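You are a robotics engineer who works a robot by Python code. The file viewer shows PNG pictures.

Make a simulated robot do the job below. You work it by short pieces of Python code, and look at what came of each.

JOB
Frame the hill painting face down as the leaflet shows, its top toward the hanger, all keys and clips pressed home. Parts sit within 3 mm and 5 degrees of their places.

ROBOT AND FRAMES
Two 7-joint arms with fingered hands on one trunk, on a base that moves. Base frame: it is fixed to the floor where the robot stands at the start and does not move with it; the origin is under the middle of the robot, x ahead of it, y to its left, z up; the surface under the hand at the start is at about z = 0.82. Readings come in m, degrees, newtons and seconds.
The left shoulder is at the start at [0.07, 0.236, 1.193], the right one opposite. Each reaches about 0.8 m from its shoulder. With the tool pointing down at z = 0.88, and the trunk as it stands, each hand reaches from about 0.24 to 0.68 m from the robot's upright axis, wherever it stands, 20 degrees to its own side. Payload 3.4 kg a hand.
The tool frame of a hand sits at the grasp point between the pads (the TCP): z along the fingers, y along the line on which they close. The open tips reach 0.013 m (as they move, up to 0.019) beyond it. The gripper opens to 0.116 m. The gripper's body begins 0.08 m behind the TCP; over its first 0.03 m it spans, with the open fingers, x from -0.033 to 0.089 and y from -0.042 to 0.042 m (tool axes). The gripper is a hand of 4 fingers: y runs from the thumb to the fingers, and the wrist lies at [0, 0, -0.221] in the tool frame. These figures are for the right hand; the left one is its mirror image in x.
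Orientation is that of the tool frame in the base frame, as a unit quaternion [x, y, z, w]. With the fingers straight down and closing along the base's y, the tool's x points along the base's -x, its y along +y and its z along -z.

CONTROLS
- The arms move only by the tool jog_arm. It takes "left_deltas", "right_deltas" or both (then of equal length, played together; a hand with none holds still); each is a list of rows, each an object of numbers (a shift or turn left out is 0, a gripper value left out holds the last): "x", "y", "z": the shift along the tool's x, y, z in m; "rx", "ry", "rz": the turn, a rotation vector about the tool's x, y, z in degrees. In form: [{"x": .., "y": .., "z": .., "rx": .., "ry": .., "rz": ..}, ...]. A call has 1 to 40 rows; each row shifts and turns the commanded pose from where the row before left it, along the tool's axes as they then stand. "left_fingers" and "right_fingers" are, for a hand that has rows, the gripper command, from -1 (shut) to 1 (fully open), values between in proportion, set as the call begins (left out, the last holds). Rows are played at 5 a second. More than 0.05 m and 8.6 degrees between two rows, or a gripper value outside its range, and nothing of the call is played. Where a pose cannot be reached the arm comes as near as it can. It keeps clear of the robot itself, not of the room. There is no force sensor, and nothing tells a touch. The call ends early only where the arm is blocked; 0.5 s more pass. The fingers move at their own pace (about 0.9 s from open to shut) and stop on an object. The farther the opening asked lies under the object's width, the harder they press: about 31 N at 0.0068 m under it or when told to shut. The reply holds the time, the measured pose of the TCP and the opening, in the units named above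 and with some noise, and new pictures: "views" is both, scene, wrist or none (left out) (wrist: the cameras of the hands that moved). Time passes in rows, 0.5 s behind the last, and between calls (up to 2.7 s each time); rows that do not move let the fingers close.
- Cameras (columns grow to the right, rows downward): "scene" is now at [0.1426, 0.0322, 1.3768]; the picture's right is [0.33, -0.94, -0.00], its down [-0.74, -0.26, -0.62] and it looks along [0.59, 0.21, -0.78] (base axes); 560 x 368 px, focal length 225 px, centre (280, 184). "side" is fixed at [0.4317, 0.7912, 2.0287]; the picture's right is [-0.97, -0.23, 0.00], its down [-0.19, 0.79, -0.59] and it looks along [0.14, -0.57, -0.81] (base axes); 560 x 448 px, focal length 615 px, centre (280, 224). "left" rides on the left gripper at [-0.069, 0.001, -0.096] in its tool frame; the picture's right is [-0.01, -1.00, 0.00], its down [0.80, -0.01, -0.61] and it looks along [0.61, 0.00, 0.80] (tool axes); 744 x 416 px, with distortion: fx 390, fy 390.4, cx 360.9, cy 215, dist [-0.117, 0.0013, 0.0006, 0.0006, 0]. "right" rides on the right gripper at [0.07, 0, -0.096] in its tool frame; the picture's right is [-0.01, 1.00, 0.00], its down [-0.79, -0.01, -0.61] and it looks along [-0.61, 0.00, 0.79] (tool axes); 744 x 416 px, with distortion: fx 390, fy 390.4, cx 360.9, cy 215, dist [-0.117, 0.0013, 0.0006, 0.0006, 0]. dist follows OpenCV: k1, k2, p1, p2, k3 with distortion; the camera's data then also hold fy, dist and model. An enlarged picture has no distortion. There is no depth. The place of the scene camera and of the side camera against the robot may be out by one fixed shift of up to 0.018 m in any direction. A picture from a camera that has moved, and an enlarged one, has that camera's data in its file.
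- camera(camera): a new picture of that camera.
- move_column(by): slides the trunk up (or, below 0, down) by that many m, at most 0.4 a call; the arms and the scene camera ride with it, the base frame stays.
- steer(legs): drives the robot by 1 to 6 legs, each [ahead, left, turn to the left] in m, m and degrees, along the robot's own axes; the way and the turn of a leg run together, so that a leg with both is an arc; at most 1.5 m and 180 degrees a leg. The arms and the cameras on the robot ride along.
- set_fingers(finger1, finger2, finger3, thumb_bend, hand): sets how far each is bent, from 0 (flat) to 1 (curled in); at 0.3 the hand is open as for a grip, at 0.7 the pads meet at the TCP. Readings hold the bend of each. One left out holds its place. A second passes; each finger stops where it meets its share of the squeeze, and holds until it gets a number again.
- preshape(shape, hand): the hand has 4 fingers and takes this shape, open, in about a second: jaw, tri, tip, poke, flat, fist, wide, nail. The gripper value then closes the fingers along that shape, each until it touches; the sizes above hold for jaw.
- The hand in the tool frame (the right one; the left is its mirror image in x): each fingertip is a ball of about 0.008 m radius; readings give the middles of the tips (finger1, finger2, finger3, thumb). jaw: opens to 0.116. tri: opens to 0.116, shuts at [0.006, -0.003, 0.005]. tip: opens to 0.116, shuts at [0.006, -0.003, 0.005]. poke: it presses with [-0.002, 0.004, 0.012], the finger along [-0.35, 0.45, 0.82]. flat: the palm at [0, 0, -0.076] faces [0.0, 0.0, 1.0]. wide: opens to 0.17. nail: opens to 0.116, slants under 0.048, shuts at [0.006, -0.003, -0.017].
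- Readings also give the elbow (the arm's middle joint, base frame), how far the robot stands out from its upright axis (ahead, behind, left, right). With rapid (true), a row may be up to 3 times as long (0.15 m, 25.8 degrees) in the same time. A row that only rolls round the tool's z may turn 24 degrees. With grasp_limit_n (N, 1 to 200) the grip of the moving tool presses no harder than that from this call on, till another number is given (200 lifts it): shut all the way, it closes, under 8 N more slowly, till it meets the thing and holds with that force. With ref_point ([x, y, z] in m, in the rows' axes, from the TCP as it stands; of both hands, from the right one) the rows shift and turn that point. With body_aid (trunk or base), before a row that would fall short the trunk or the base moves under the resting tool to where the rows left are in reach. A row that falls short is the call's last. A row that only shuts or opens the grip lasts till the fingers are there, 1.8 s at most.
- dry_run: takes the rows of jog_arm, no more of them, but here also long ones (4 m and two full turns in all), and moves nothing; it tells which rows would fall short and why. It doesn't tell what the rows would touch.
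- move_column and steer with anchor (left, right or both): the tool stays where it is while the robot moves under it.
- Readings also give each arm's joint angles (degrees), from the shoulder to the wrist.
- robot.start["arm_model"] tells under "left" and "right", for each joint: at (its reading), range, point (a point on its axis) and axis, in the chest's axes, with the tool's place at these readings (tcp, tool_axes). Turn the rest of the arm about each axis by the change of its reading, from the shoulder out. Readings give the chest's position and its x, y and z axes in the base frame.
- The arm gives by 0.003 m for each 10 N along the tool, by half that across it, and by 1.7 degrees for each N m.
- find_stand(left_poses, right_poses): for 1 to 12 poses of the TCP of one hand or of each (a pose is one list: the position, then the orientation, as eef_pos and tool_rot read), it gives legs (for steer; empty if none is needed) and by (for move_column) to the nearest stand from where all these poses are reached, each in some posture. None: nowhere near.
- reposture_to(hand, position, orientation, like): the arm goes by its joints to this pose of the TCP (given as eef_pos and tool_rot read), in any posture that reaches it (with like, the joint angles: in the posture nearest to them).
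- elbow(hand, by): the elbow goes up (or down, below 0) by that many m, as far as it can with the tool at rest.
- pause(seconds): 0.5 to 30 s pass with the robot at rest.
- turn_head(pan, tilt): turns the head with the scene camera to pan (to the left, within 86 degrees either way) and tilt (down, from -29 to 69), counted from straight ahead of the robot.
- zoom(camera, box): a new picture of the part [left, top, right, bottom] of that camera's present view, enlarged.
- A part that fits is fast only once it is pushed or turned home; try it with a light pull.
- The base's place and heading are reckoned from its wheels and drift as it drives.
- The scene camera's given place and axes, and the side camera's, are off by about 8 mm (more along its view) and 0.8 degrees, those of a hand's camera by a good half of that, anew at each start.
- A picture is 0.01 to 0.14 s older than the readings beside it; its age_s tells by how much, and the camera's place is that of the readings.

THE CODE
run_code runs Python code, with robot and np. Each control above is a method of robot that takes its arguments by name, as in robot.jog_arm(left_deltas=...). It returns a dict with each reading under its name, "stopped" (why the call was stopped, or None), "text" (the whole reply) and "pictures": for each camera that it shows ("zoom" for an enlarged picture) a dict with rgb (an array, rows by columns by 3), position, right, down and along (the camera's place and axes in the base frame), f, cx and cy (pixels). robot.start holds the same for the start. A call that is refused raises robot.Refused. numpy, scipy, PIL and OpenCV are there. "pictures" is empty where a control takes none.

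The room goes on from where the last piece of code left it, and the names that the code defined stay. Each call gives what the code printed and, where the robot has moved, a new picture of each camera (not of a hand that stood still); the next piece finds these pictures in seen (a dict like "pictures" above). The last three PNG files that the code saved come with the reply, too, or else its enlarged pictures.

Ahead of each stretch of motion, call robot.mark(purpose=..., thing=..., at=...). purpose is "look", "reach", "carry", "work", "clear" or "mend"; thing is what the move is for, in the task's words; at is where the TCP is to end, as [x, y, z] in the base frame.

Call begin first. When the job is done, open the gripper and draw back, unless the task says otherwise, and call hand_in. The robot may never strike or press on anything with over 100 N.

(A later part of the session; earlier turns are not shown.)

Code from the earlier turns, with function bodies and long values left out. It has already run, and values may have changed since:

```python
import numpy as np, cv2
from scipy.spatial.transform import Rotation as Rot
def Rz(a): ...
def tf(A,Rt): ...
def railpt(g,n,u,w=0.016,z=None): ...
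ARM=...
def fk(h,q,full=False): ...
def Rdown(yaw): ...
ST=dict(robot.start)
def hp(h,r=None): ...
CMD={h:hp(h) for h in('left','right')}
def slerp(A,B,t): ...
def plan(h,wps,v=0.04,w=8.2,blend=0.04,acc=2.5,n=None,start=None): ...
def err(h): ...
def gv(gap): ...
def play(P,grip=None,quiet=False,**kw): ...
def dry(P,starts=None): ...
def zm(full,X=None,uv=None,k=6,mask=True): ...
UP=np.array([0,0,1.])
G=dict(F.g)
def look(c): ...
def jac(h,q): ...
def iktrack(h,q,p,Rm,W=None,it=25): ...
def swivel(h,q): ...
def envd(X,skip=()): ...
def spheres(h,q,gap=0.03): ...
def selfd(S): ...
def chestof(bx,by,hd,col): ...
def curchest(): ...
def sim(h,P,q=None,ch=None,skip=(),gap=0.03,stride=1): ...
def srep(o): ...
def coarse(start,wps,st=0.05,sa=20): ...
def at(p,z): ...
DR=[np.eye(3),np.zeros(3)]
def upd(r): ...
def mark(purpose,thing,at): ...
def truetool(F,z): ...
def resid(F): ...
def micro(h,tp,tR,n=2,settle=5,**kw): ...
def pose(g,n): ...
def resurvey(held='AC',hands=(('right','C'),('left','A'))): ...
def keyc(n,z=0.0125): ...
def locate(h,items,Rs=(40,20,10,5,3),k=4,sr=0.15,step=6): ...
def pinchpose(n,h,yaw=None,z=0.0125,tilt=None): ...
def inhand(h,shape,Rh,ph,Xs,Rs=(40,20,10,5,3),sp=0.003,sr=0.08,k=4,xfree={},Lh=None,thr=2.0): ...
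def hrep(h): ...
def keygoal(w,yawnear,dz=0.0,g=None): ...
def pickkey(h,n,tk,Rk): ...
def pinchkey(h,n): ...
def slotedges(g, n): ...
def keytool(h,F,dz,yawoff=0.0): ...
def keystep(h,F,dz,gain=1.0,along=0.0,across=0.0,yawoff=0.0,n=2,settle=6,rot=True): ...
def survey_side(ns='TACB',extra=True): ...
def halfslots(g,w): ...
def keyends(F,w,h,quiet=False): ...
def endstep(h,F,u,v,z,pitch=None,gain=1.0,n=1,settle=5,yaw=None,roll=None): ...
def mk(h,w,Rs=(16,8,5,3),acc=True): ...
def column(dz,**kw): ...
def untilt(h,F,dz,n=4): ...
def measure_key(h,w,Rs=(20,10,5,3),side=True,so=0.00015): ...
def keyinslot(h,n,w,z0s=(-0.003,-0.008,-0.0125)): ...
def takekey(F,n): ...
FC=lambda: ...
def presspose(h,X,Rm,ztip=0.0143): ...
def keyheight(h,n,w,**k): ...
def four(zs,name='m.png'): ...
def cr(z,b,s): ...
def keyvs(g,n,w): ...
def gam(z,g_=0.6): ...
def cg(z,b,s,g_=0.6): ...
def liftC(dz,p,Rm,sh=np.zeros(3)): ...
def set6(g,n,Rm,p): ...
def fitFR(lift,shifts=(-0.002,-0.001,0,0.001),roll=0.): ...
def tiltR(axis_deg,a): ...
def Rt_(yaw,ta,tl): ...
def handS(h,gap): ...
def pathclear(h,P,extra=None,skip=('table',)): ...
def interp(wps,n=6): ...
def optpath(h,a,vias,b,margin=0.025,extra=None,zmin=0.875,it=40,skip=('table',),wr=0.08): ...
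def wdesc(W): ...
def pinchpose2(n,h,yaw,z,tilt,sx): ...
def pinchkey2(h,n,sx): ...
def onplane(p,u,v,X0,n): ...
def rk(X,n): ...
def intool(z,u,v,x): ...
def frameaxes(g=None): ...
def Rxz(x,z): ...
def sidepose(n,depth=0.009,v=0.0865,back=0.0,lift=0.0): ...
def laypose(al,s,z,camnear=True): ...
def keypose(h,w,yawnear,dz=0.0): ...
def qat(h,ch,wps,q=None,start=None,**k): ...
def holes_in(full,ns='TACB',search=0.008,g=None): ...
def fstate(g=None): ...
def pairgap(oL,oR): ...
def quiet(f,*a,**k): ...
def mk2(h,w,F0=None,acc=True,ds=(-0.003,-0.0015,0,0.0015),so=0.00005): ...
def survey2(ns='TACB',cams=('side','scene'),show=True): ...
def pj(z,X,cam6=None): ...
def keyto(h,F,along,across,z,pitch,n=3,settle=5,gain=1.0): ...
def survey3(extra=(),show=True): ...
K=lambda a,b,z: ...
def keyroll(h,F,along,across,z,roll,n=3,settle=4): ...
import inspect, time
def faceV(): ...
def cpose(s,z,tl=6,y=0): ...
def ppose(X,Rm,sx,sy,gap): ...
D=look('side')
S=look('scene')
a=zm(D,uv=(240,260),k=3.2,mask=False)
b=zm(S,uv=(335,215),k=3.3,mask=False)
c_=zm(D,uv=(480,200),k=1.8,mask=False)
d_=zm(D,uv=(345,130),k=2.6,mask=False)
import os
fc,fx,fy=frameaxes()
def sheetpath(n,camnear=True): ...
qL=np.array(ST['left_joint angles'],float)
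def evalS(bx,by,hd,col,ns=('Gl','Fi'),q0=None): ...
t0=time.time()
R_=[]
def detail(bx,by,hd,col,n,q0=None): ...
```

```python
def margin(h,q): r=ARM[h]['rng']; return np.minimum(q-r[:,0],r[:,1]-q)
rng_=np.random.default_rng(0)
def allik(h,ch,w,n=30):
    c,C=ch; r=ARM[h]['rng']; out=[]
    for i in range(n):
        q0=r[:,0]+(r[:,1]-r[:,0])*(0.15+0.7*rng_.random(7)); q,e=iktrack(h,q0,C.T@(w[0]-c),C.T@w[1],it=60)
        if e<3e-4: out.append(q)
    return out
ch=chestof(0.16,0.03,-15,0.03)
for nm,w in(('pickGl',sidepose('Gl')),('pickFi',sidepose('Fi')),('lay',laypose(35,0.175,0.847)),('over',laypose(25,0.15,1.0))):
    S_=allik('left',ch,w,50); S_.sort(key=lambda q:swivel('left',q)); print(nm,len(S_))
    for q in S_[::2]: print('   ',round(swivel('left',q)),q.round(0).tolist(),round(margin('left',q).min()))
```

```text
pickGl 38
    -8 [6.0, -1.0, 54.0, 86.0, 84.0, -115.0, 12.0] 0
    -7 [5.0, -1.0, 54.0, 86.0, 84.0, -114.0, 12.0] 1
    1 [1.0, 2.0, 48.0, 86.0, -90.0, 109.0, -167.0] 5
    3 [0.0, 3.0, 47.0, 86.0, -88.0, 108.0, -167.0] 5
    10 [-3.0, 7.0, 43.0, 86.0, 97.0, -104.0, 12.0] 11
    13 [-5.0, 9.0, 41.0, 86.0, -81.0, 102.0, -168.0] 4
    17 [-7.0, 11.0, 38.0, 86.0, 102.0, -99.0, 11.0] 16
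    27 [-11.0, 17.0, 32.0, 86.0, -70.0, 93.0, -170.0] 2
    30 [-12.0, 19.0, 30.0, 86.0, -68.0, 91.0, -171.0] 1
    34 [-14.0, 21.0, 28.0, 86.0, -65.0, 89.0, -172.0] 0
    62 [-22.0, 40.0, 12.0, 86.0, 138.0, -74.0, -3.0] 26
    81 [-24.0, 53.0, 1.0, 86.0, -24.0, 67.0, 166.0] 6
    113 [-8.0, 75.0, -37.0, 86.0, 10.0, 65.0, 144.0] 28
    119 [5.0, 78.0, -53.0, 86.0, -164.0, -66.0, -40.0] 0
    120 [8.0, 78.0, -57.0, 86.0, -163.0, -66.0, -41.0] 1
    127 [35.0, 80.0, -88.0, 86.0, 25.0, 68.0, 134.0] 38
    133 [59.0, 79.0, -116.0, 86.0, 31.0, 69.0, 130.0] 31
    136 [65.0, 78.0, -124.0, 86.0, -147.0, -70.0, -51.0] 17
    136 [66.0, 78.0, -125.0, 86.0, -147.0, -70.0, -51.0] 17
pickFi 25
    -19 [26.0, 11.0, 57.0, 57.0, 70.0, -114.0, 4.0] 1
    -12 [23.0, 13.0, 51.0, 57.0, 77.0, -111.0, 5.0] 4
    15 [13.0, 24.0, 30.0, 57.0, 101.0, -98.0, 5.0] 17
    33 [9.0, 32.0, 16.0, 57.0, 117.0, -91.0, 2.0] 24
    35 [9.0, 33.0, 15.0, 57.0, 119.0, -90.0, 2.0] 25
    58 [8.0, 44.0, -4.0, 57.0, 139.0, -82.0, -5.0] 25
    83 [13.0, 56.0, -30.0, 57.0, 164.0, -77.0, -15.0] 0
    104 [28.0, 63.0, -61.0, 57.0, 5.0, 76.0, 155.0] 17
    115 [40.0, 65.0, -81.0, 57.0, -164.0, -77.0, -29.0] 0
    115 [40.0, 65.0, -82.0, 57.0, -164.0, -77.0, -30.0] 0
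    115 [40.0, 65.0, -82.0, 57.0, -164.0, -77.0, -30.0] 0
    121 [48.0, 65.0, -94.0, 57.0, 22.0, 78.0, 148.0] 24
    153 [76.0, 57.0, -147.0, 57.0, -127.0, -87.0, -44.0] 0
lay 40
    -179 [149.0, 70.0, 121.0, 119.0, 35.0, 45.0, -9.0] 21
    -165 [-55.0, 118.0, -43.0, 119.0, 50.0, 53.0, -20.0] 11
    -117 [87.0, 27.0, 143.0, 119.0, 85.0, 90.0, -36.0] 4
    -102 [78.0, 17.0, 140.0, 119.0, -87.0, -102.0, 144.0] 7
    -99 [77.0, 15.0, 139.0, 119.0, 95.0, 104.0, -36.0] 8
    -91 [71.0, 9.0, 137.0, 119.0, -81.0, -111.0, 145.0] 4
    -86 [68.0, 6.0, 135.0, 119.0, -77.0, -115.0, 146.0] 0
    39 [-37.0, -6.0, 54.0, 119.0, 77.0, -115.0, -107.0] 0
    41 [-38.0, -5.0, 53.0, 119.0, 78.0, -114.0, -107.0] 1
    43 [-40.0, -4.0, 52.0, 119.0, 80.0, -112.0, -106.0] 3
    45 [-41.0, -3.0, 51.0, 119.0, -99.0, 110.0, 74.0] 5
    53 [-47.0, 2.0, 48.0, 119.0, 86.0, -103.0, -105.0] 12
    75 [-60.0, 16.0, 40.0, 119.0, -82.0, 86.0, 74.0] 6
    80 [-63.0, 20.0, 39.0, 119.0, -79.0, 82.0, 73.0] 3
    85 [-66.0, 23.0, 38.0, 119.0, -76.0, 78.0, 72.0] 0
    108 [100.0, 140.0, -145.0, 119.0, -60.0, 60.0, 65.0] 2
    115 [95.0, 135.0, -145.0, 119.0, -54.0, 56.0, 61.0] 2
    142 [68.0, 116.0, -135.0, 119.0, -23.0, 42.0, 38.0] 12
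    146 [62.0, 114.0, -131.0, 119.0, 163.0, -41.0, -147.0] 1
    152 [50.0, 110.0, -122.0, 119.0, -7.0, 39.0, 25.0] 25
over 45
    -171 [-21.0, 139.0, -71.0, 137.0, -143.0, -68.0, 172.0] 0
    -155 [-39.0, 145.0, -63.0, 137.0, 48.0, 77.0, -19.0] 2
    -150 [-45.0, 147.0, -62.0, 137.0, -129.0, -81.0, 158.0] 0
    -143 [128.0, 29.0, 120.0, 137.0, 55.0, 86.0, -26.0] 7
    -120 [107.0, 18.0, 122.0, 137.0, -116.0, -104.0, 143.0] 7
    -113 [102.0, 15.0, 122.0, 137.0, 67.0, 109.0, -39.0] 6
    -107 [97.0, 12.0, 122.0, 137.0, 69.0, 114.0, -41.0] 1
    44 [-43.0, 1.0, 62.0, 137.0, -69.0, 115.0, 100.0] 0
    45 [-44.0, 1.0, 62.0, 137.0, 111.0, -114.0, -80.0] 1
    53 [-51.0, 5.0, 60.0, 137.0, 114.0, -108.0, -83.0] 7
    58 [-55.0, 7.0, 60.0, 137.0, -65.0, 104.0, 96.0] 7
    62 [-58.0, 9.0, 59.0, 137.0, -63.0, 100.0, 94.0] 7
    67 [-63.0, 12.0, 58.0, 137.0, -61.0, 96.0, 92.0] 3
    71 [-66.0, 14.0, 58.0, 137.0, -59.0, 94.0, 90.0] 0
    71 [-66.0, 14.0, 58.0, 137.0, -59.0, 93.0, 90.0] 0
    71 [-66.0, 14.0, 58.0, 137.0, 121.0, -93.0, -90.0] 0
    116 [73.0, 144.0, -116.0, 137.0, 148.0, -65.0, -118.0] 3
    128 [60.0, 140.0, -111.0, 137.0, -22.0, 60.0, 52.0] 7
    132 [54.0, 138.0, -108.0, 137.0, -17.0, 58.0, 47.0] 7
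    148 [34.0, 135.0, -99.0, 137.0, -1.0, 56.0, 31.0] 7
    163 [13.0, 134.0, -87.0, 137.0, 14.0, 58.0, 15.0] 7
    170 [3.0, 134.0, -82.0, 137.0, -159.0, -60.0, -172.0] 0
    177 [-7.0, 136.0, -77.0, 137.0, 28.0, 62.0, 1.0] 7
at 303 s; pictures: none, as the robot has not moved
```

```python
p_,R__,pts,ax=fk('left',np.array(ARM['left']['at'],float),True); print('upper',np.linalg.norm(pts[3]-pts[1]).round(3),'fore',np.linalg.norm(pts[5]-pts[3]).round(3),pts.round(3))
def bestq(h,ch,w,q,it=40):
    c,C=ch; p,Rm=C.T@(w[0]-c),C.T@w[1]; lo,hi=ARM[h]['rng'].T; q=np.array(q,float)
    for k in range(it):
        p0,R0,J,_=jac(h,q); e=np.r_[p-p0,0.25*Rot.from_matrix(Rm@R0.T).as_rotvec()]; J=J*np.r_[1,1,1,.25,.25,.25][:,None]
        Jp=J.T@np.linalg.inv(J@J.T+1e-5*np.eye(6)); dq=np.degrees(Jp@e)
        m1=q-lo; m2=hi-q; w1=np.exp(-np.clip(m1,-30,None)/8); w2=np.exp(-np.clip(m2,-30,None)/8); w1[3]=0; g=(w1-w2)/(w1.sum()+w2.sum())
        if k<it-4: dq+=(np.eye(7)-Jp@J)@g*14
        q=q+dq*min(1,15/abs(dq).max())
    return q,np.linalg.norm(e)
KP={'Gl':sidepose('Gl',back=0.03),'GlUp':sidepose('Gl',lift=0.185),'Fi':sidepose('Fi'),'FiUp':sidepose('Fi',lift=0.185),'over':laypose(25,0.16,0.97),'lay':laypose(35,0.175,0.847),'back':laypose(42,0.20,0.85),'in':laypose(42,0.125,0.855)}
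seed={'Gl':[-10,20,30,80,110,-90,10],'GlUp':[0,20,30,80,110,-90,10],'Fi':[10,30,15,57,117,-90,2],'FiUp':[20,30,15,57,117,-90,2]}
def score_(bx,by,hd,col):
    ch=chestof(bx,by,hd,col); out={}
    for k,w in KP.items():
        q,e=bestq('left',ch,w,seed.get(k,[-45,10,40,110,95,-95,-100]),it=24); out[k]=(round(margin('left',q).min()) if e<1e-3 else -99,q)
    return out
t0=time.time()
for bx,by,hd in((0.0,0.05,-45),(0.04,0.03,-45),(0.04,0.03,-25),(0.08,0.03,-25),(0.12,0.03,-25),(0.08,0.03,-10),(0.12,0.03,-10),(0.16,0.03,-10),(0.16,0.03,5),(0.2,0.03,5),(0.2,0.03,20)):
    for col in(-0.12,-0.05,0.02,0.09):
        o=score_(bx,by,hd,col); print(bx,by,hd,col,{k:v[0] for k,v in o.items()})
print(time.time()-t0)
```

```text
upper 0.275 fore 0.305 [[ 0.066  0.168  0.   ]
 [ 0.066  0.235  0.   ]
 [ 0.115  0.301 -0.006]
 [ 0.249  0.441 -0.009]
 [ 0.338  0.412  0.03 ]
 [ 0.49   0.303  0.117]
 [ 0.49   0.303  0.062]]
0.0 0.05 -45 -0.12 {'Gl': 24, 'GlUp': 26, 'Fi': 19, 'FiUp': -99, 'over': 7, 'lay': 10, 'back': 8, 'in': 13}
0.0 0.05 -45 -0.05 {'Gl': 22, 'GlUp': 27, 'Fi': -99, 'FiUp': -99, 'over': 9, 'lay': 13, 'back': 12, 'in': 16}
0.0 0.05 -45 0.02 {'Gl': 19, 'GlUp': 26, 'Fi': -99, 'FiUp': -99, 'over': 11, 'lay': 17, 'back': 16, 'in': 18}
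0.0 0.05 -45 0.09 {'Gl': -99, 'GlUp': 25, 'Fi': -99, 'FiUp': -99, 'over': 14, 'lay': 21, 'back': 20, 'in': 21}
0.04 0.03 -45 -0.12 {'Gl': 21, 'GlUp': 24, 'Fi': 20, 'FiUp': 17, 'over': 3, 'lay': 6, 'back': 4, 'in': 9}
0.04 0.03 -45 -0.05 {'Gl': 20, 'GlUp': 24, 'Fi': 16, 'FiUp': 17, 'over': 5, 'lay': 10, 'back': 8, 'in': 12}
0.04 0.03 -45 0.02 {'Gl': 18, 'GlUp': 24, 'Fi': -99, 'FiUp': 14, 'over': 7, 'lay': 14, 'back': 13, 'in': 15}
0.04 0.03 -45 0.09 {'Gl': 9, 'GlUp': 23, 'Fi': -99, 'FiUp': -99, 'over': 11, 'lay': 18, 'back': 17, 'in': 18}
0.04 0.03 -25 -0.12 {'Gl': 30, 'GlUp': 33, 'Fi': 26, 'FiUp': 22, 'over': 14, 'lay': 15, 'back': 13, 'in': 7}
0.04 0.03 -25 -0.05 {'Gl': 29, 'GlUp': 33, 'Fi': 21, 'FiUp': 21, 'over': 15, 'lay': 18, 'back': 16, 'in': 13}
0.04 0.03 -25 0.02 {'Gl': 26, 'GlUp': 32, 'Fi': -99, 'FiUp': -99, 'over': 17, 'lay': 21, 'back': 20, 'in': 22}
0.04 0.03 -25 0.09 {'Gl': 18, 'GlUp': 31, 'Fi': -99, 'FiUp': -99, 'over': 19, 'lay': 25, 'back': 24, 'in': 25}
0.08 0.03 -25 -0.12 {'Gl': 30, 'GlUp': 34, 'Fi': 29, 'FiUp': 27, 'over': 11, 'lay': 12, 'back': 10, 'in': 1}
0.08 0.03 -25 -0.05 {'Gl': 29, 'GlUp': 34, 'Fi': 27, 'FiUp': 27, 'over': 12, 'lay': 14, 'back': 13, 'in': 8}
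0.08 0.03 -25 0.02 {'Gl': 27, 'GlUp': 33, 'Fi': 20, 'FiUp': 26, 'over': 14, 'lay': 17, 'back': 16, 'in': 17}
0.08 0.03 -25 0.09 {'Gl': 23, 'GlUp': 32, 'Fi': -99, 'FiUp': 22, 'over': 16, 'lay': 21, 'back': 20, 'in': 21}
0.12 0.03 -25 -0.12 {'Gl': 29, 'GlUp': 34, 'Fi': 31, 'FiUp': 30, 'over': 7, 'lay': 8, 'back': 7, 'in': -4}
0.12 0.03 -25 -0.05 {'Gl': 29, 'GlUp': 34, 'Fi': 29, 'FiUp': 30, 'over': 8, 'lay': 11, 'back': 10, 'in': 3}
0.12 0.03 -25 0.02 {'Gl': 28, 'GlUp': 33, 'Fi': 25, 'FiUp': 29, 'over': 10, 'lay': 14, 'back': 13, 'in': 13}
0.12 0.03 -25 0.09 {'Gl': 25, 'GlUp': 32, 'Fi': -99, 'FiUp': 27, 'over': 12, 'lay': 18, 'back': 17, 'in': 16}
0.08 0.03 -10 -0.12 {'Gl': 35, 'GlUp': 37, 'Fi': 30, 'FiUp': 26, 'over': 12, 'lay': 15, 'back': 14, 'in': 4}
0.08 0.03 -10 -0.05 {'Gl': 33, 'GlUp': 37, 'Fi': 26, 'FiUp': 26, 'over': 14, 'lay': 22, 'back': 20, 'in': 11}
0.08 0.03 -10 0.02 {'Gl': 30, 'GlUp': 36, 'Fi': -99, 'FiUp': 19, 'over': 20, 'lay': 25, 'back': 24, 'in': 20}
0.08 0.03 -10 0.09 {'Gl': 24, 'GlUp': 35, 'Fi': -99, 'FiUp': -99, 'over': 25, 'lay': 29, 'back': 28, 'in': 30}
0.12 0.03 -10 -0.12 {'Gl': 35, 'GlUp': 38, 'Fi': 33, 'FiUp': 31, 'over': 6, 'lay': 9, 'back': 9, 'in': -2}
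0.12 0.03 -10 -0.05 {'Gl': 34, 'GlUp': 38, 'Fi': 31, 'FiUp': 31, 'over': 8, 'lay': 17, 'back': 15, 'in': 4}
0.12 0.03 -10 0.02 {'Gl': 32, 'GlUp': 37, 'Fi': 25, 'FiUp': 30, 'over': 15, 'lay': 21, 'back': 20, 'in': 14}
0.12 0.03 -10 0.09 {'Gl': 28, 'GlUp': 36, 'Fi': -99, 'FiUp': 27, 'over': 20, 'lay': 24, 'back': 23, 'in': 24}
0.16 0.03 -10 -0.12 {'Gl': 35, 'GlUp': 39, 'Fi': 35, 'FiUp': 34, 'over': 1, 'lay': 5, 'back': 4, 'in': -8}
0.16 0.03 -10 -0.05 {'Gl': 34, 'GlUp': 38, 'Fi': 33, 'FiUp': 34, 'over': 4, 'lay': 12, 'back': 11, 'in': -1}
0.16 0.03 -10 0.02 {'Gl': 32, 'GlUp': 38, 'Fi': 30, 'FiUp': 33, 'over': 11, 'lay': 16, 'back': 16, 'in': 10}
0.16 0.03 -10 0.09 {'Gl': 29, 'GlUp': 37, 'Fi': 9, 'FiUp': 31, 'over': 15, 'lay': 20, 'back': 19, 'in': 19}
0.16 0.03 5 -0.12 {'Gl': 38, 'GlUp': 41, 'Fi': 35, 'FiUp': 33, 'over': 5, 'lay': 8, 'back': 8, 'in': -2}
0.16 0.03 5 -0.05 {'Gl': 36, 'GlUp': 41, 'Fi': 32, 'FiUp': 32, 'over': 8, 'lay': 16, 'back': 14, 'in': 5}
0.16 0.03 5 0.02 {'Gl': 34, 'GlUp': 40, 'Fi': 20, 'FiUp': 31, 'over': 14, 'lay': 26, 'back': 24, 'in': 15}
0.16 0.03 5 0.09 {'Gl': 29, 'GlUp': 38, 'Fi': -99, 'FiUp': 27, 'over': 24, 'lay': 33, 'back': 30, 'in': 28}
0.2 0.03 5 -0.12 {'Gl': 38, 'GlUp': 41, 'Fi': 37, 'FiUp': 36, 'over': -1, 'lay': 3, 'back': 2, 'in': -8}
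0.2 0.03 5 -0.05 {'Gl': 37, 'GlUp': 41, 'Fi': 35, 'FiUp': 35, 'over': 2, 'lay': 11, 'back': 9, 'in': -1}
0.2 0.03 5 0.02 {'Gl': 35, 'GlUp': 41, 'Fi': 31, 'FiUp': 34, 'over': 9, 'lay': 21, 'back': 19, 'in': 10}
0.2 0.03 5 0.09 {'Gl': 31, 'GlUp': 40, 'Fi': -99, 'FiUp': 32, 'over': 19, 'lay': 25, 'back': 24, 'in': 23}
0.2 0.03 20 -0.12 {'Gl': 39, 'GlUp': 41, 'Fi': 34, 'FiUp': 31, 'over': 8, 'lay': 11, 'back': 11, 'in': 2}
0.2 0.03 20 -0.05 {'Gl': 37, 'GlUp': 41, 'Fi': 30, 'FiUp': 31, 'over': 10, 'lay': 19, 'back': 17, 'in': 8}
0.2 0.03 20 0.02 {'Gl': 34, 'GlUp': 40, 'Fi': -99, 'FiUp': 28, 'over': 17, 'lay': 29, 'back': 26, 'in': 18}
0.2 0.03 20 0.09 {'Gl': 28, 'GlUp': 39, 'Fi': -99, 'FiUp': -99, 'over': 26, 'lay': 42, 'back': 38, 'in': 30}
6.947814702987671
at 303 s; pictures: none, as the robot has not moved
```

```python
fc,fx,fy=frameaxes(); top=fc[2]; RA,pA=pose(G,'A'); print(RA.round(3),pA)
NLv=tf(np.array([0.12,0,0]),(RA,pA)); print(NLv)
inA=RA[:,1]; uA=-RA[:,0]   # uA: from NL toward far
def sqpose(d,z):  # d: ball surface beyond A's outer face (inward +)
    Rm=Rxz(-inA,-UP); ball=at(NLv+uA*0.030,top+z)-inA*(0.008-d); return ball-Rm@[-0.019,0,0.005],Rm
WL=[sqpose(-0.006,0.03),sqpose(-0.004,-0.003)]
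PL=plan('left',WL,v=0.04,w=16,blend=0.01); o=sim('left',PL,gap=0.022); print(len(PL),srep(o)); print(hp('left')[0],WL[-1][0], np.degrees(np.arctan2(-WL[0][1][1,0],-WL[0][1][0,0])))
STAND=(0.155,0.03,3.0,0.04)
def tonow(w,stand=None):
    c1,C1=chestof(*(stand or STAND)); c0,C0=curchest(); C0=Rz(np.arctan2(C0[1,0],C0[0,0])); return c0+C0@C1.T@(w[0]-c1),C0@C1.T@w[1]
park=(np.array([0.48,-0.13,1.07]),Rdown(94)); pn=tonow(park); print(pn[0])
p,Rm=CMD['right']; WR=[(p+[0.03,0,0.06],Rm),pn]
PR=plan('right',WR,v=0.045,w=8.2,blend=0.04); oR=sim('right',PR); print(len(PR),srep(oR))
o2=sim('right',[park],q=oR['Q'][-1],ch=chestof(*STAND)); print(srep(o2)); c1,C1=chestof(*STAND); print('elbow',c1+C1@fk('right',o2['Q'][-1],True)[2][3])
print(dry({'right':PR}))
print({k:(v[0],v[1].round(0).tolist()) for k,v in score_(*STAND).items()})
```

```text
[[-0.998  0.069  0.   ]
 [-0.069 -0.998  0.   ]
 [ 0.     0.     1.   ]] [0.4072 0.2477 0.8207]
[0.2875 0.2394 0.8207]
8 ({'e': 0.0, 'lim': 20.862, 'table': 0.044}, [62.0, 57.0, -123.0, 104.0, -130.0, 43.0, -133.0])
[0.3028 0.2496 0.9213] [0.3153 0.2724 0.8422] -86.02705271286369
[ 0.5287 -0.1279  1.226 ]
13 ({'e': 0.006, 'self': -0.013, 'lim': 0.0}, [139.0, 57.0, -125.0, 140.0, 112.0, -77.0, -109.0])
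({'e': 0.0, 'lim': 4.268, 'leaf': 0.047}, [139.0, 57.0, -125.0, 140.0, 112.0, -77.0, -109.0])
elbow [ 0.3793 -0.4118  1.3496]
right hand would fall short: row 8, 9, 10, 11, 12 (row 8: joint 4 at its end (1 is at the shoulder); short by 0.029 m and 6.0 degrees; another posture of the arm reaches the last pose; with body_aid the robot looks for a place from which the rows are in reach)
{'Gl': (33, [11.0, 32.0, -11.0, 68.0, 126.0, -82.0, 1.0]), 'GlUp': (39, [22.0, 35.0, -7.0, 87.0, 122.0, -76.0, 30.0]), 'Fi': (-99, [53.0, 17.0, -19.0, 5.0, 116.0, -96.0, -17.0]), 'FiUp': (30, [51.0, 29.0, -22.0, 46.0, 125.0, -85.0, 17.0]), 'over': (16, [-41.0, 36.0, 29.0, 128.0, 110.0, -88.0, -84.0]), 'lay': (27, [-39.0, 37.0, 16.0, 114.0, 95.0, -80.0, -96.0]), 'back': (26, [-40.0, 37.0, 20.0, 117.0, 90.0, -83.0, -93.0]), 'in': (18, [-37.0, 32.0, 10.0, 126.0, 79.0, -80.0, -83.0])}
at 303 s; pictures: scene, side
```

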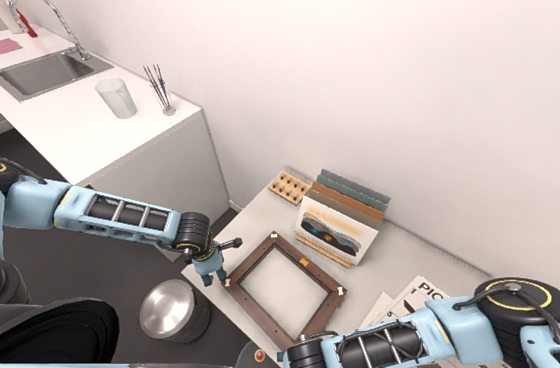

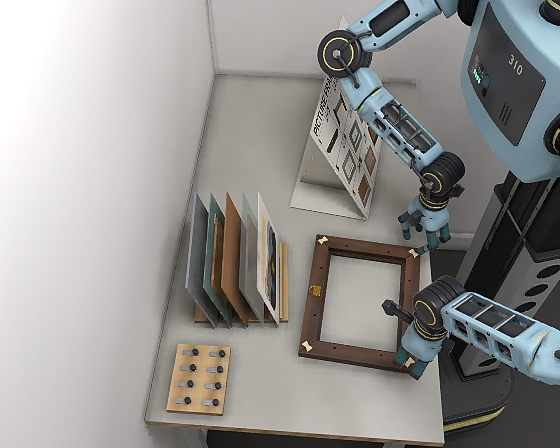

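```python
KP['Fi']=sidepose('Fi',back=0.02); KP['M']=sidepose('M',back=0.02); seed['M']=seed['Fi']
for bx,by,hd in((0.14,0.03,-8),(0.155,0.03,-5),(0.17,0.03,-3),(0.17,0.03,3),(0.19,0.03,3),(0.2,0.03,8)):
    for col in(0.0,0.02,0.04):
        o=score_(bx,by,hd,col); print(bx,by,hd,col,{k:v[0] for k,v in o.items()},'elbFi',round(o['Fi'][1][3]))
```

```text
0.14 0.03 -8 0.0 {'Gl': 33, 'GlUp': 38, 'Fi': 27, 'FiUp': 32, 'over': 11, 'lay': 19, 'back': 18, 'in': 9, 'M': 30} elbFi 47
0.14 0.03 -8 0.02 {'Gl': 33, 'GlUp': 38, 'Fi': 25, 'FiUp': 32, 'over': 13, 'lay': 20, 'back': 19, 'in': 13, 'M': 29} elbFi 40
0.14 0.03 -8 0.04 {'Gl': 32, 'GlUp': 38, 'Fi': 22, 'FiUp': 31, 'over': 15, 'lay': 21, 'back': 20, 'in': 16, 'M': 28} elbFi 30
0.155 0.03 -5 0.0 {'Gl': 34, 'GlUp': 39, 'Fi': 28, 'FiUp': 33, 'over': 9, 'lay': 19, 'back': 18, 'in': 8, 'M': 31} elbFi 50
0.155 0.03 -5 0.02 {'Gl': 33, 'GlUp': 39, 'Fi': 26, 'FiUp': 32, 'over': 12, 'lay': 20, 'back': 19, 'in': 12, 'M': 30} elbFi 44
0.155 0.03 -5 0.04 {'Gl': 32, 'GlUp': 39, 'Fi': 24, 'FiUp': 32, 'over': 14, 'lay': 21, 'back': 20, 'in': 15, 'M': 29} elbFi 35
0.17 0.03 -3 0.0 {'Gl': 34, 'GlUp': 40, 'Fi': 29, 'FiUp': 34, 'over': 8, 'lay': 18, 'back': 17, 'in': 7, 'M': 32} elbFi 54
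0.17 0.03 -3 0.02 {'Gl': 34, 'GlUp': 39, 'Fi': 28, 'FiUp': 33, 'over': 10, 'lay': 19, 'back': 18, 'in': 10, 'M': 31} elbFi 48
0.17 0.03 -3 0.04 {'Gl': 33, 'GlUp': 39, 'Fi': 26, 'FiUp': 33, 'over': 13, 'lay': 20, 'back': 19, 'in': 14, 'M': 30} elbFi 40
0.17 0.03 3 0.0 {'Gl': 35, 'GlUp': 40, 'Fi': 28, 'FiUp': 33, 'over': 10, 'lay': 21, 'back': 19, 'in': 9, 'M': 32} elbFi 44
0.17 0.03 3 0.02 {'Gl': 34, 'GlUp': 40, 'Fi': 26, 'FiUp': 33, 'over': 12, 'lay': 24, 'back': 22, 'in': 13, 'M': 30} elbFi 36
0.17 0.03 3 0.04 {'Gl': 33, 'GlUp': 40, 'Fi': 21, 'FiUp': 32, 'over': 14, 'lay': 25, 'back': 23, 'in': 16, 'M': 29} elbFi 23
0.19 0.03 3 0.0 {'Gl': 35, 'GlUp': 41, 'Fi': 30, 'FiUp': 34, 'over': 7, 'lay': 19, 'back': 16, 'in': 7, 'M': 33} elbFi 54
0.19 0.03 3 0.02 {'Gl': 35, 'GlUp': 40, 'Fi': 28, 'FiUp': 34, 'over': 10, 'lay': 21, 'back': 19, 'in': 10, 'M': 32} elbFi 48
0.19 0.03 3 0.04 {'Gl': 34, 'GlUp': 40, 'Fi': 26, 'FiUp': 34, 'over': 12, 'lay': 22, 'back': 21, 'in': 14, 'M': 30} elbFi 40
0.2 0.03 8 0.0 {'Gl': 36, 'GlUp': 41, 'Fi': 30, 'FiUp': 34, 'over': 8, 'lay': 20, 'back': 17, 'in': 8, 'M': 33} elbFi 50
0.2 0.03 8 0.02 {'Gl': 35, 'GlUp': 41, 'Fi': 28, 'FiUp': 34, 'over': 10, 'lay': 23, 'back': 20, 'in': 11, 'M': 32} elbFi 43
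0.2 0.03 8 0.04 {'Gl': 34, 'GlUp': 41, 'Fi': 25, 'FiUp': 33, 'over': 13, 'lay': 25, 'back': 23, 'in': 15, 'M': 30} elbFi 34
at 303 s; pictures: none, as the robot has not moved
```

```python
STAND=(0.157,0.03,-4.0,0.035); chS=chestof(*STAND)
park=(np.array([0.55,-0.17,1.16]),Rdown(105)); pn=tonow(park); print(pn[0])
p,Rm=CMD['right']; WR=[(p+[0.03,0,0.05],Rm),(np.array([0.52,-0.06,1.1]),Rdown(95)),pn]
PR=plan('right',WR,v=0.047,w=8.2,blend=0.06); oR=sim('right',PR); print(len(PR),srep(oR))
o2=sim('right',[park],q=oR['Q'][-1],ch=chS); print(srep(o2)); print('elbow',chS[0]+chS[1]@fk('right',o2['Q'][-1],True)[2][3])
print(dry({'right':PR}))
pre=sidepose('Gl',back=0.075,lift=0.03); qpre,e=bestq('left',chS,pre,seed['Gl']); print(qpre.round(0),e,tonow(pre)[0])
o=sim('left',PL+plan('left',[(WL[-1][0]+[0.03,0.03,0.15],WL[-1][1])],start=WL[-1])); qa=o['Q'][-1]; print(qa.round(0))
c,C=curchest()
for t in np.linspace(0,1,11):
    q=qa+(qpre-qa)*t; p_,R2=fk('left',q)[:2]; S=spheres('left',q); X=S[:,:3]@C.T+c
    print(round(t,1),(c+C@p_).round(3),(C@R2)[:,2].round(2),'self',round(selfd(S),3),'env',round(min((d-S[:,3]).min() for d in envd(X).values()),3))
```

```text
[ 0.6066 -0.0831  1.321 ]
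15 ({'e': 0.0, 'self': -0.011, 'lim': 12.076, 'leaf': 0.054}, [119.0, 50.0, -95.0, 112.0, 114.0, -99.0, -135.0])
({'e': 0.0, 'lim': 16.255, 'leaf': 0.063}, [119.0, 50.0, -95.0, 112.0, 114.0, -99.0, -135.0])
elbow [ 0.3768 -0.4141  1.3235]
every row is in reach
[ -3.  39.   7.  75. 130. -86.   4.] 3.216625548799305e-14 [0.4324 0.3488 1.107 ]
[  83.   74. -118.  123. -112.   63. -148.]
0.0 [0.345 0.302 0.992] [-0. -0. -1.] self 0.145 env 0.158
0.1 [0.415 0.22  1.02 ] [ 0.19 -0.4  -0.9 ] self 0.151 env 0.157
0.2 [0.502 0.177 1.085] [ 0.47 -0.62 -0.63] self 0.157 env 0.116
0.3 [0.586 0.196 1.156] [ 0.75 -0.57 -0.33] self 0.162 env 0.123
0.4 [0.643 0.27  1.196] [ 0.94 -0.3  -0.16] self 0.168 env 0.147
0.5 [0.658 0.361 1.181] [ 0.98  0.02 -0.21] self 0.173 env 0.122
0.6 [0.632 0.423 1.119] [ 0.88  0.18 -0.45] self 0.178 env 0.135
0.7 [0.583 0.427 1.05 ] [ 0.73  0.05 -0.68] self 0.183 env 0.173
0.8 [0.532 0.387 1.017] [ 0.64 -0.28 -0.71] self 0.187 env 0.164
0.9 [0.487 0.348 1.041] [ 0.66 -0.6  -0.46] self 0.191 env 0.174
1.0 [0.432 0.348 1.106] [ 0.71 -0.71  0.  ] self 0.195 env 0.227
at 303 s; pictures: scene, side
```

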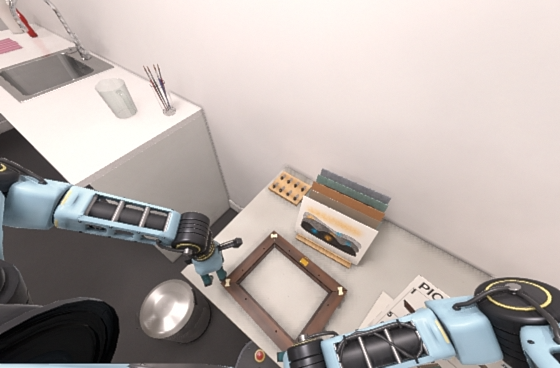

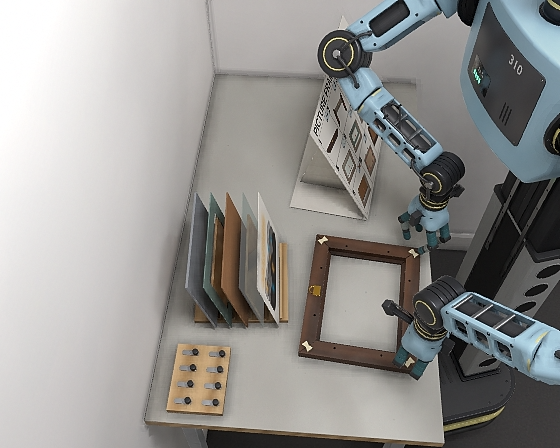

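```python
PL=plan('left',WL,v=0.04,w=16,blend=0.01,n=len(PR)-3); PL=PL+[PL[-1]]*(len(PR)-len(PL)); print(dry({'left':PL,'right':PR}))
mark('mend','frame (push it square)',PL[-1][0].tolist())
play({'left':PL,'right':PR},{'right':gv(0.03)},quiet=True); print(err('left'),err('right'),ST['left_fingertips'])
Ll=look('left'); X=at(NLv+uA*0.03,top); z=zm(Ll,X,k=2.2,mask=False); D=look('side'); S=look('scene')
four([gam(z),gam(zm(D,X,mask=False)),gam(zm(S,X,mask=False))])
Fl=locate('left',[(X,['A','B']),(railpt(G,'A',0.06),['A'])],Rs=(20,10,5,3),k=3); t,Rt=truetool(Fl,Fl.vs[0][0]); print('true-cmd',((t-CMD['left'][0])*1000).round(2),resid(Fl))
```

```text
every row is in reach
(array([ 2.3324, -2.2247, -1.172 ]), array([ 0.    ,  0.    , -0.3886])) (array([-2.9291, -0.5319, -0.196 ]), array([ 0.3618, -0.0218, -0.1129])) [[-0.0194, 0.0185, 0.0048], [0.0194, 0.0186, 0.0048], [0.0201, -0.0188, 0.0046], [-0.0187, -0.019, 0.0032]]
true-cmd [ 0.81 -0.12  0.74] [('le', 'A', 119, 1.13), ('le', 'B', 43, 0.31), ('le', 'A', 34, 0.13)]
at 307 s; pictures: scene, right, left, side, m.png, t.png
```

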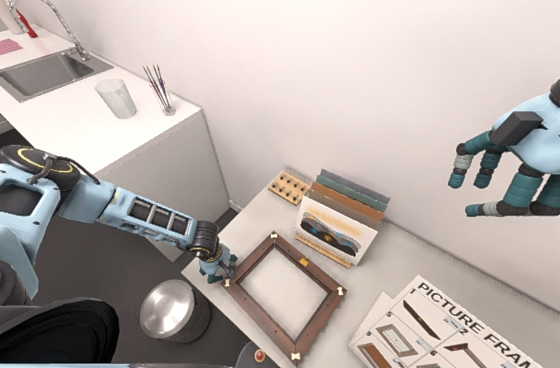

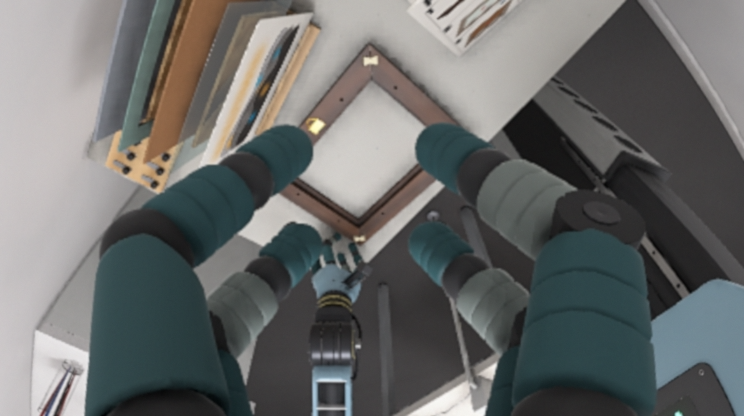

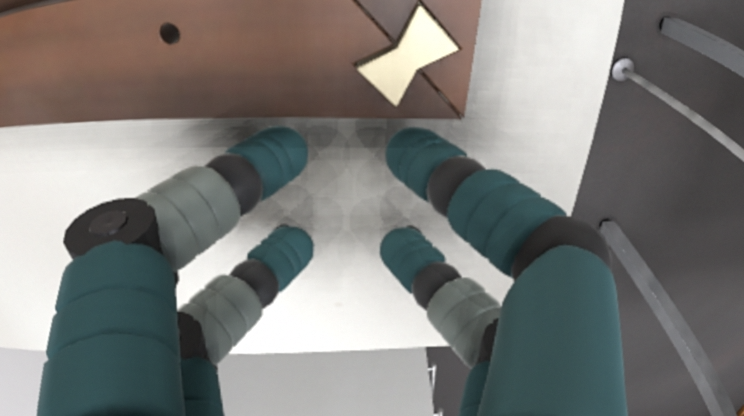

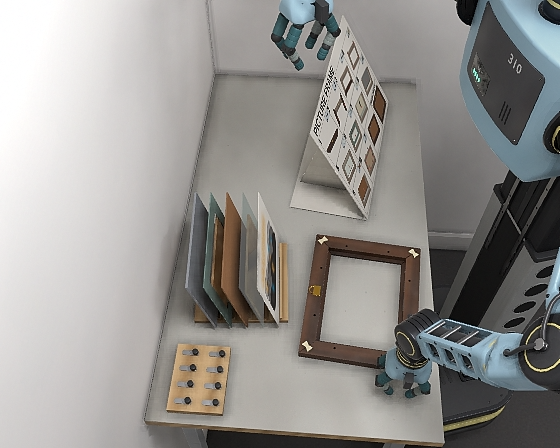

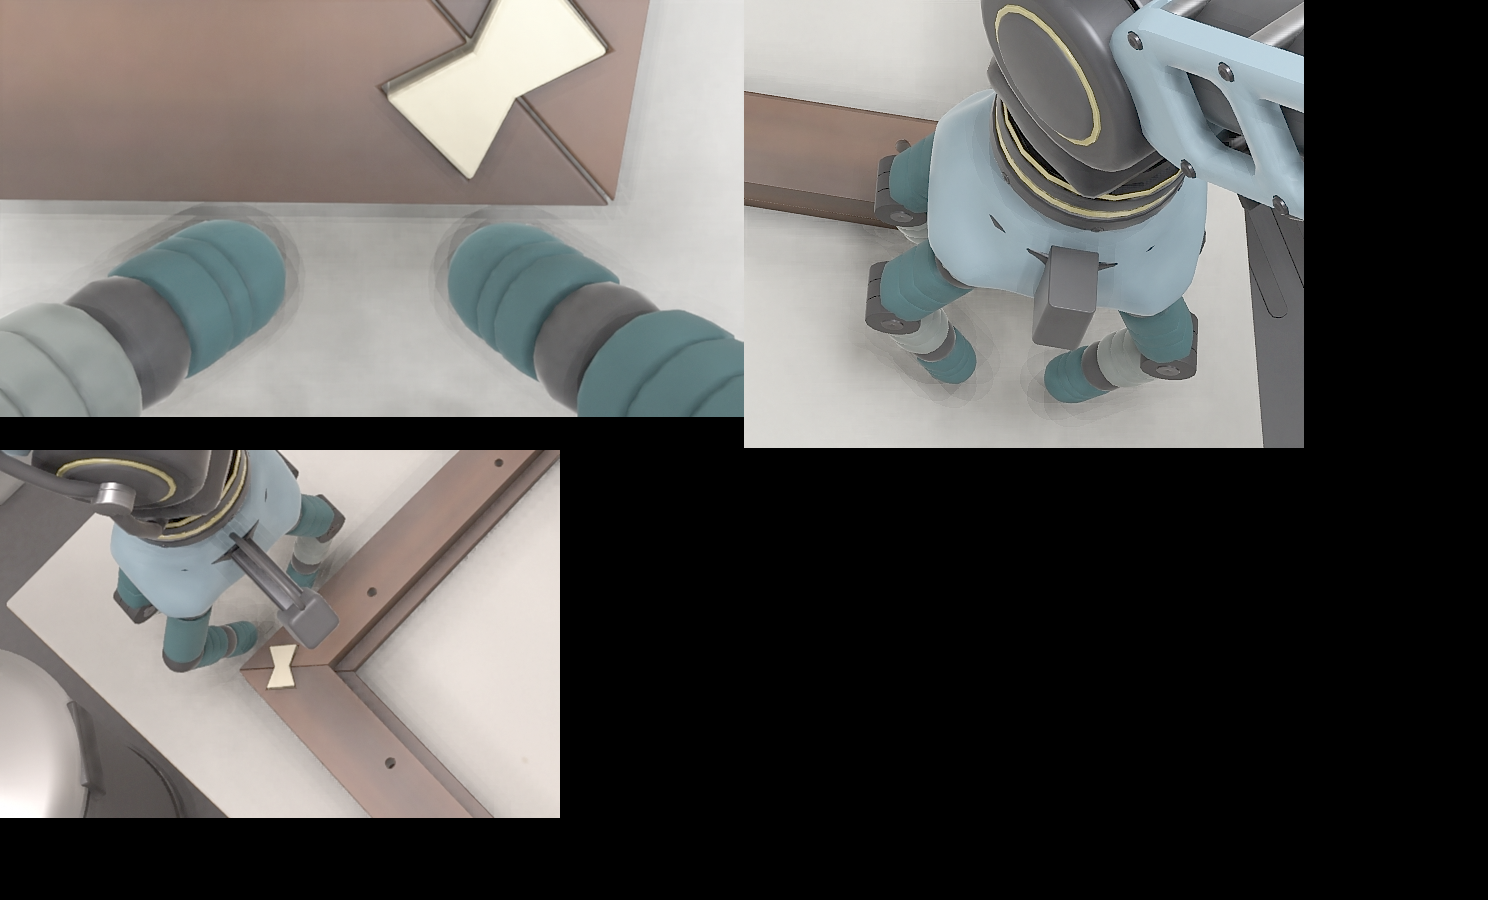

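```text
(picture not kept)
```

```python
p,Rm=CMD['left']; micro('left',p+inA*0.0063,Rm,n=2,settle=1)
r=survey3(show=False); fstate()
```

```text
step [ 0.44 -6.28  0.  ] 0.0
angles T,A,C,B 4.56 4.26 4.0 4.44
{'FL': (0.68, 0.04), 'FR': (0.96, 0.05), 'NL': (0.13, 0.15), 'NR': (0.31, 0.29)}
   A ends off (along T, inward) [[0.4, 0.4], [1.6, 0.4]]
   C ends off (along T, inward) [[1.5, 0.8], [-0.9, 0.8]]
   B ends off (along T, inward) [[1.4, 0.5], [1.4, 1.1]]
at 308 s; pictures: scene, left, side, t.png
```

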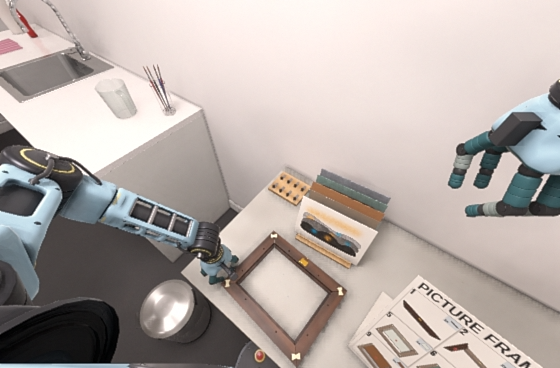

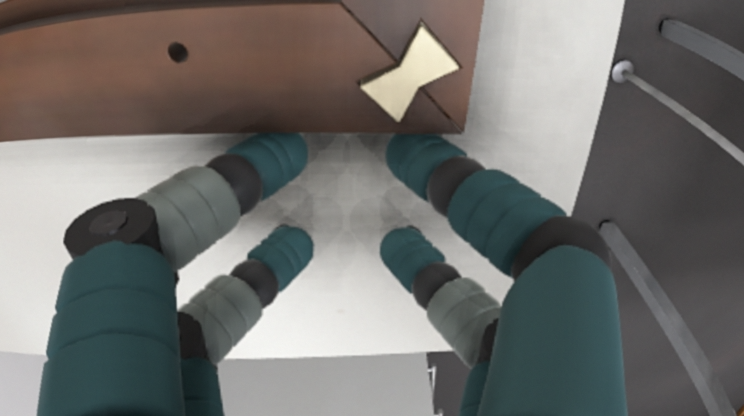

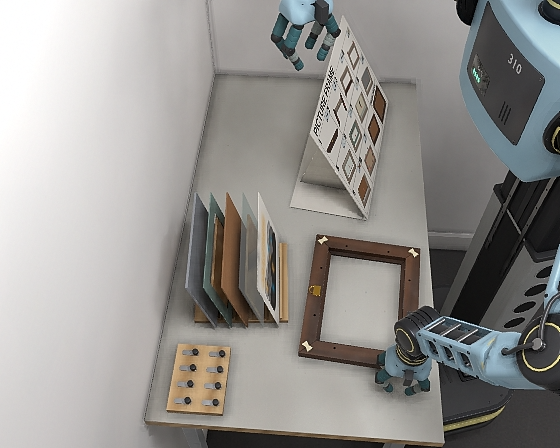

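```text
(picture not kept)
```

```python
p,Rm=CMD['left']; p1=p+inA*0.0018
play({'left':[(p1,Rm)]*3},quiet=True)
r=survey3(show=False); fstate()
```

```text
angles T,A,C,B 4.57 4.61 4.39 4.46
{'FL': (0.42, 0.29), 'FR': (0.98, 0.05), 'NL': (-0.02, 0.09), 'NR': (0.15, 0.21)}
   A ends off (along T, inward) [[0.1, 0.5], [-0.1, 0.5]]
   C ends off (along T, inward) [[-0.0, 0.7], [-0.8, 0.7]]
   B ends off (along T, inward) [[-0.1, 0.4], [-0.1, 0.9]]
at 309 s; pictures: scene, side, t.png
```

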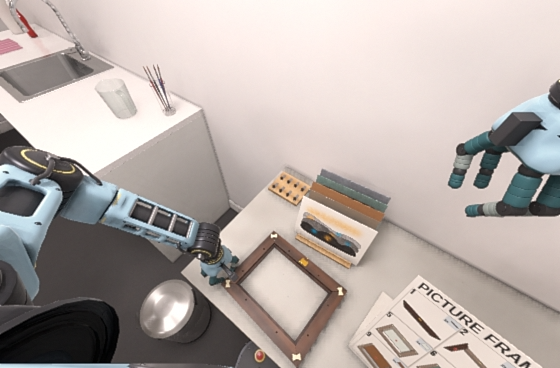

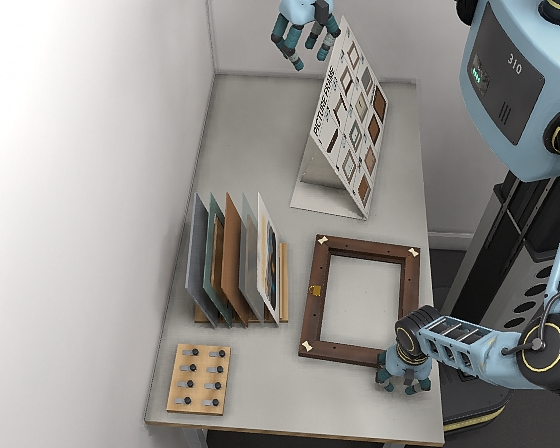

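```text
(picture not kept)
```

```python
p,Rm=CMD['left']; W=[(p-inA*0.006+[0,0,0.004],Rm),(p-inA*0.012+[0.005,0,0.04],Rm),(np.array([0.37,0.30,1.0]),Rm)]
P=plan('left',W,v=0.048,blend=0.01); print(len(P),dry({'left':P}))
tp=tonow(pre); mark('reach','glass',tp[0].tolist())
play({'left':P},{'left':gv(0.014)},quiet=True); print(err('left'),ST['left_joint angles'])
print(DR)
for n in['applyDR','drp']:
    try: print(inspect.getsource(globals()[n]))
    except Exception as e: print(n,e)
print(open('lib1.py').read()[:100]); 
import re
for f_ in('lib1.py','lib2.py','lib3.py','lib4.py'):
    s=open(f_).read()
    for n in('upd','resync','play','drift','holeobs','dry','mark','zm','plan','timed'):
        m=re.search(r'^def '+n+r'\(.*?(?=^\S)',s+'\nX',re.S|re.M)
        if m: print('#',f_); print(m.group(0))
```

```text
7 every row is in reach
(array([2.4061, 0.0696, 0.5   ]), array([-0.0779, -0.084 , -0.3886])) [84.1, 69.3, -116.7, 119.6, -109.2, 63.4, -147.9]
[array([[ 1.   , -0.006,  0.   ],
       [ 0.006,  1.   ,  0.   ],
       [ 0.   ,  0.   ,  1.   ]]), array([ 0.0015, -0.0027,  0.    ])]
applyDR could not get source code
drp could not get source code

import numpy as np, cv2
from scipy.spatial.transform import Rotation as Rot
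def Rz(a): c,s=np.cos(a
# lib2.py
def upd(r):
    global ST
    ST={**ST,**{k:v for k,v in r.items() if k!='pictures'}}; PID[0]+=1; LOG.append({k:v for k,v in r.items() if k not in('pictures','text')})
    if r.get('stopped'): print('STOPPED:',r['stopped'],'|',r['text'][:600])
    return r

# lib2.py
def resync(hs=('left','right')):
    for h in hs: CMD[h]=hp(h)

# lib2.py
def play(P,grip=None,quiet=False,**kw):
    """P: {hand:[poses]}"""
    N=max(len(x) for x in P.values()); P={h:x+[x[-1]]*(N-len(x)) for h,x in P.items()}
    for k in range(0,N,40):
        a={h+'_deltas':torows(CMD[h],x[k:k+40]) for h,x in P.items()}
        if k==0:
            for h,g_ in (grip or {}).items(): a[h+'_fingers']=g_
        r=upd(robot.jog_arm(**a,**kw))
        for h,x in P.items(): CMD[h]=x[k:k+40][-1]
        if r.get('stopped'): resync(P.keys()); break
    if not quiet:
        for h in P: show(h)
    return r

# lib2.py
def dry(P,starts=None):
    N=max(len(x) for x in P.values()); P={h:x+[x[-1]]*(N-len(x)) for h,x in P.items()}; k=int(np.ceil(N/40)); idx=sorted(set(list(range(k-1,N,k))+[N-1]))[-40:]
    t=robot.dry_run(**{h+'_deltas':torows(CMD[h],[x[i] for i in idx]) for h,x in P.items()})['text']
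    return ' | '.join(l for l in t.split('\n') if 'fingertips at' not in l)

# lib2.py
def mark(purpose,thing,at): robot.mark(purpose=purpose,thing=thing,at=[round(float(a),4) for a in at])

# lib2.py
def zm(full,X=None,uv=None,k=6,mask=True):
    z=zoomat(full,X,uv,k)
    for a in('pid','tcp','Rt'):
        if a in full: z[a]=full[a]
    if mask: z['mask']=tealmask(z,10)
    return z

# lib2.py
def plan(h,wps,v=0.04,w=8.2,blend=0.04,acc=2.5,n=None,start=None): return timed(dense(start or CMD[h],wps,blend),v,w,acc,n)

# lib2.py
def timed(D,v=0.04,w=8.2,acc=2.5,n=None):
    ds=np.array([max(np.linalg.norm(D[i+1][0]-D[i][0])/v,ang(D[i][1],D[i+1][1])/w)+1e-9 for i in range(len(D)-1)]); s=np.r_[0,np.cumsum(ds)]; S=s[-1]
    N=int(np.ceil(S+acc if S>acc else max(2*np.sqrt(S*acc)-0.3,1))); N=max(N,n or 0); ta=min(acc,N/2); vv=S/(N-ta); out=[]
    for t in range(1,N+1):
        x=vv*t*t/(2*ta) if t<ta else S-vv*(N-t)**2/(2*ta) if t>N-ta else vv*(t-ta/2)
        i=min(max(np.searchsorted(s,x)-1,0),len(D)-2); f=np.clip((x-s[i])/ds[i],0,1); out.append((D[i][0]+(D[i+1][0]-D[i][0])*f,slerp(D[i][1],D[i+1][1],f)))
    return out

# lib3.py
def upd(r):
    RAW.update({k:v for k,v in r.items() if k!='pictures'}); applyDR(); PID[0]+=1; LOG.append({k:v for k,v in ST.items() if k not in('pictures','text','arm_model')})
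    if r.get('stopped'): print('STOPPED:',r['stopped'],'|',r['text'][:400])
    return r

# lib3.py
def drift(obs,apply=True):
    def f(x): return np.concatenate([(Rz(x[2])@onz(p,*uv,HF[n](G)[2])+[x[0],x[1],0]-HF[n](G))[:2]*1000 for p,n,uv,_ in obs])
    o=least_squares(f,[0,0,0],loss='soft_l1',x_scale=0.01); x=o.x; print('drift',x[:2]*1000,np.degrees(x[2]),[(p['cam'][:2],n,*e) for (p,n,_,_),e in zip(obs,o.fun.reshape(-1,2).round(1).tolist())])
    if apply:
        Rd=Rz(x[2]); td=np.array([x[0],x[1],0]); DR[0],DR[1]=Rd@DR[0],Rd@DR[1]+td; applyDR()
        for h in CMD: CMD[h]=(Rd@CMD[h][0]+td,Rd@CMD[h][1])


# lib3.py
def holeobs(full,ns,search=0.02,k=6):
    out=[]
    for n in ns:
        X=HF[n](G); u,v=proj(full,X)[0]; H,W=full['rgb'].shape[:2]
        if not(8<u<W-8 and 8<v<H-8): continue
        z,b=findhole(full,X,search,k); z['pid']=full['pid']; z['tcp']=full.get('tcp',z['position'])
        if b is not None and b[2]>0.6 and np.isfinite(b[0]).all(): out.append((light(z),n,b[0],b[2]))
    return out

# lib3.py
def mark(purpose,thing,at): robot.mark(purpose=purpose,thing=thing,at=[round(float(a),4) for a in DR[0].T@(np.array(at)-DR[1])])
at 310 s; pictures: scene, left, side
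```

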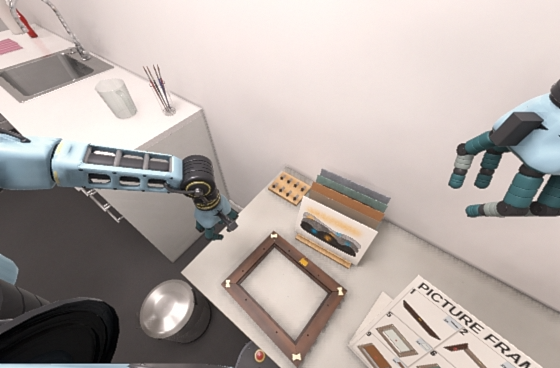

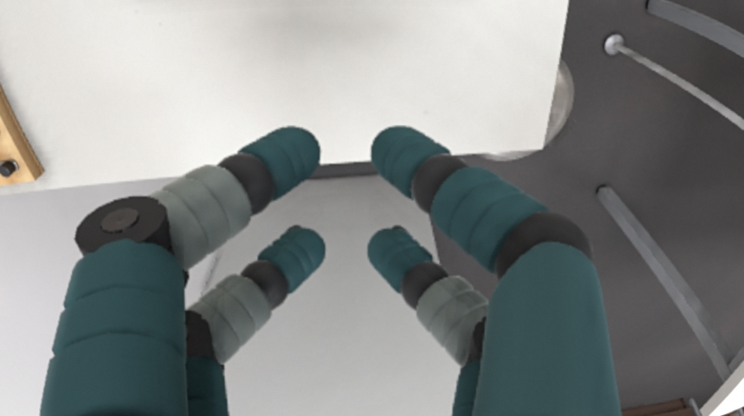

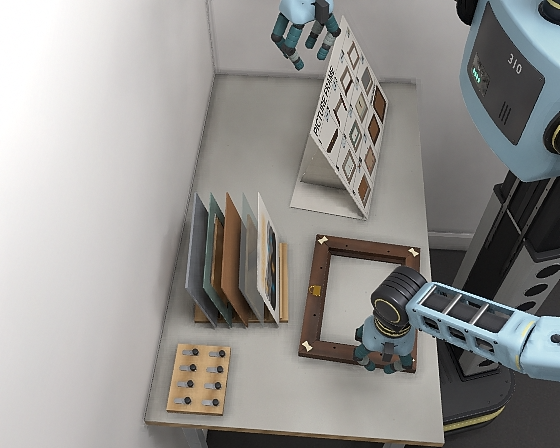

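```python
def repost(h,w,like):
    p=DR[0].T@(w[0]-DR[1]); q=Rot.from_matrix(DR[0].T@w[1]).as_quat()
    upd(robot.reposture_to(hand=h,position=[float(x) for x in p],orientation=[float(x) for x in q],like=[float(x) for x in like])); CMD[h]=w
try:
    repost('left',tp,qpre); print(err('left'),ST['left_joint angles'],ST['time_s'],ST['chest position'])
except robot.Refused as e: print('refused',e)
```

```text
(array([0.8838, 0.9875, 0.8023]), array([0.1431, 0.1719, 0.0824])) [-2.7, 38.3, 8.0, 76.0, 129.1, -86.9, 4.8] 314.6 [ 0.1736 -0.1112  1.3903]
at 315 s; pictures: scene, left, side
```

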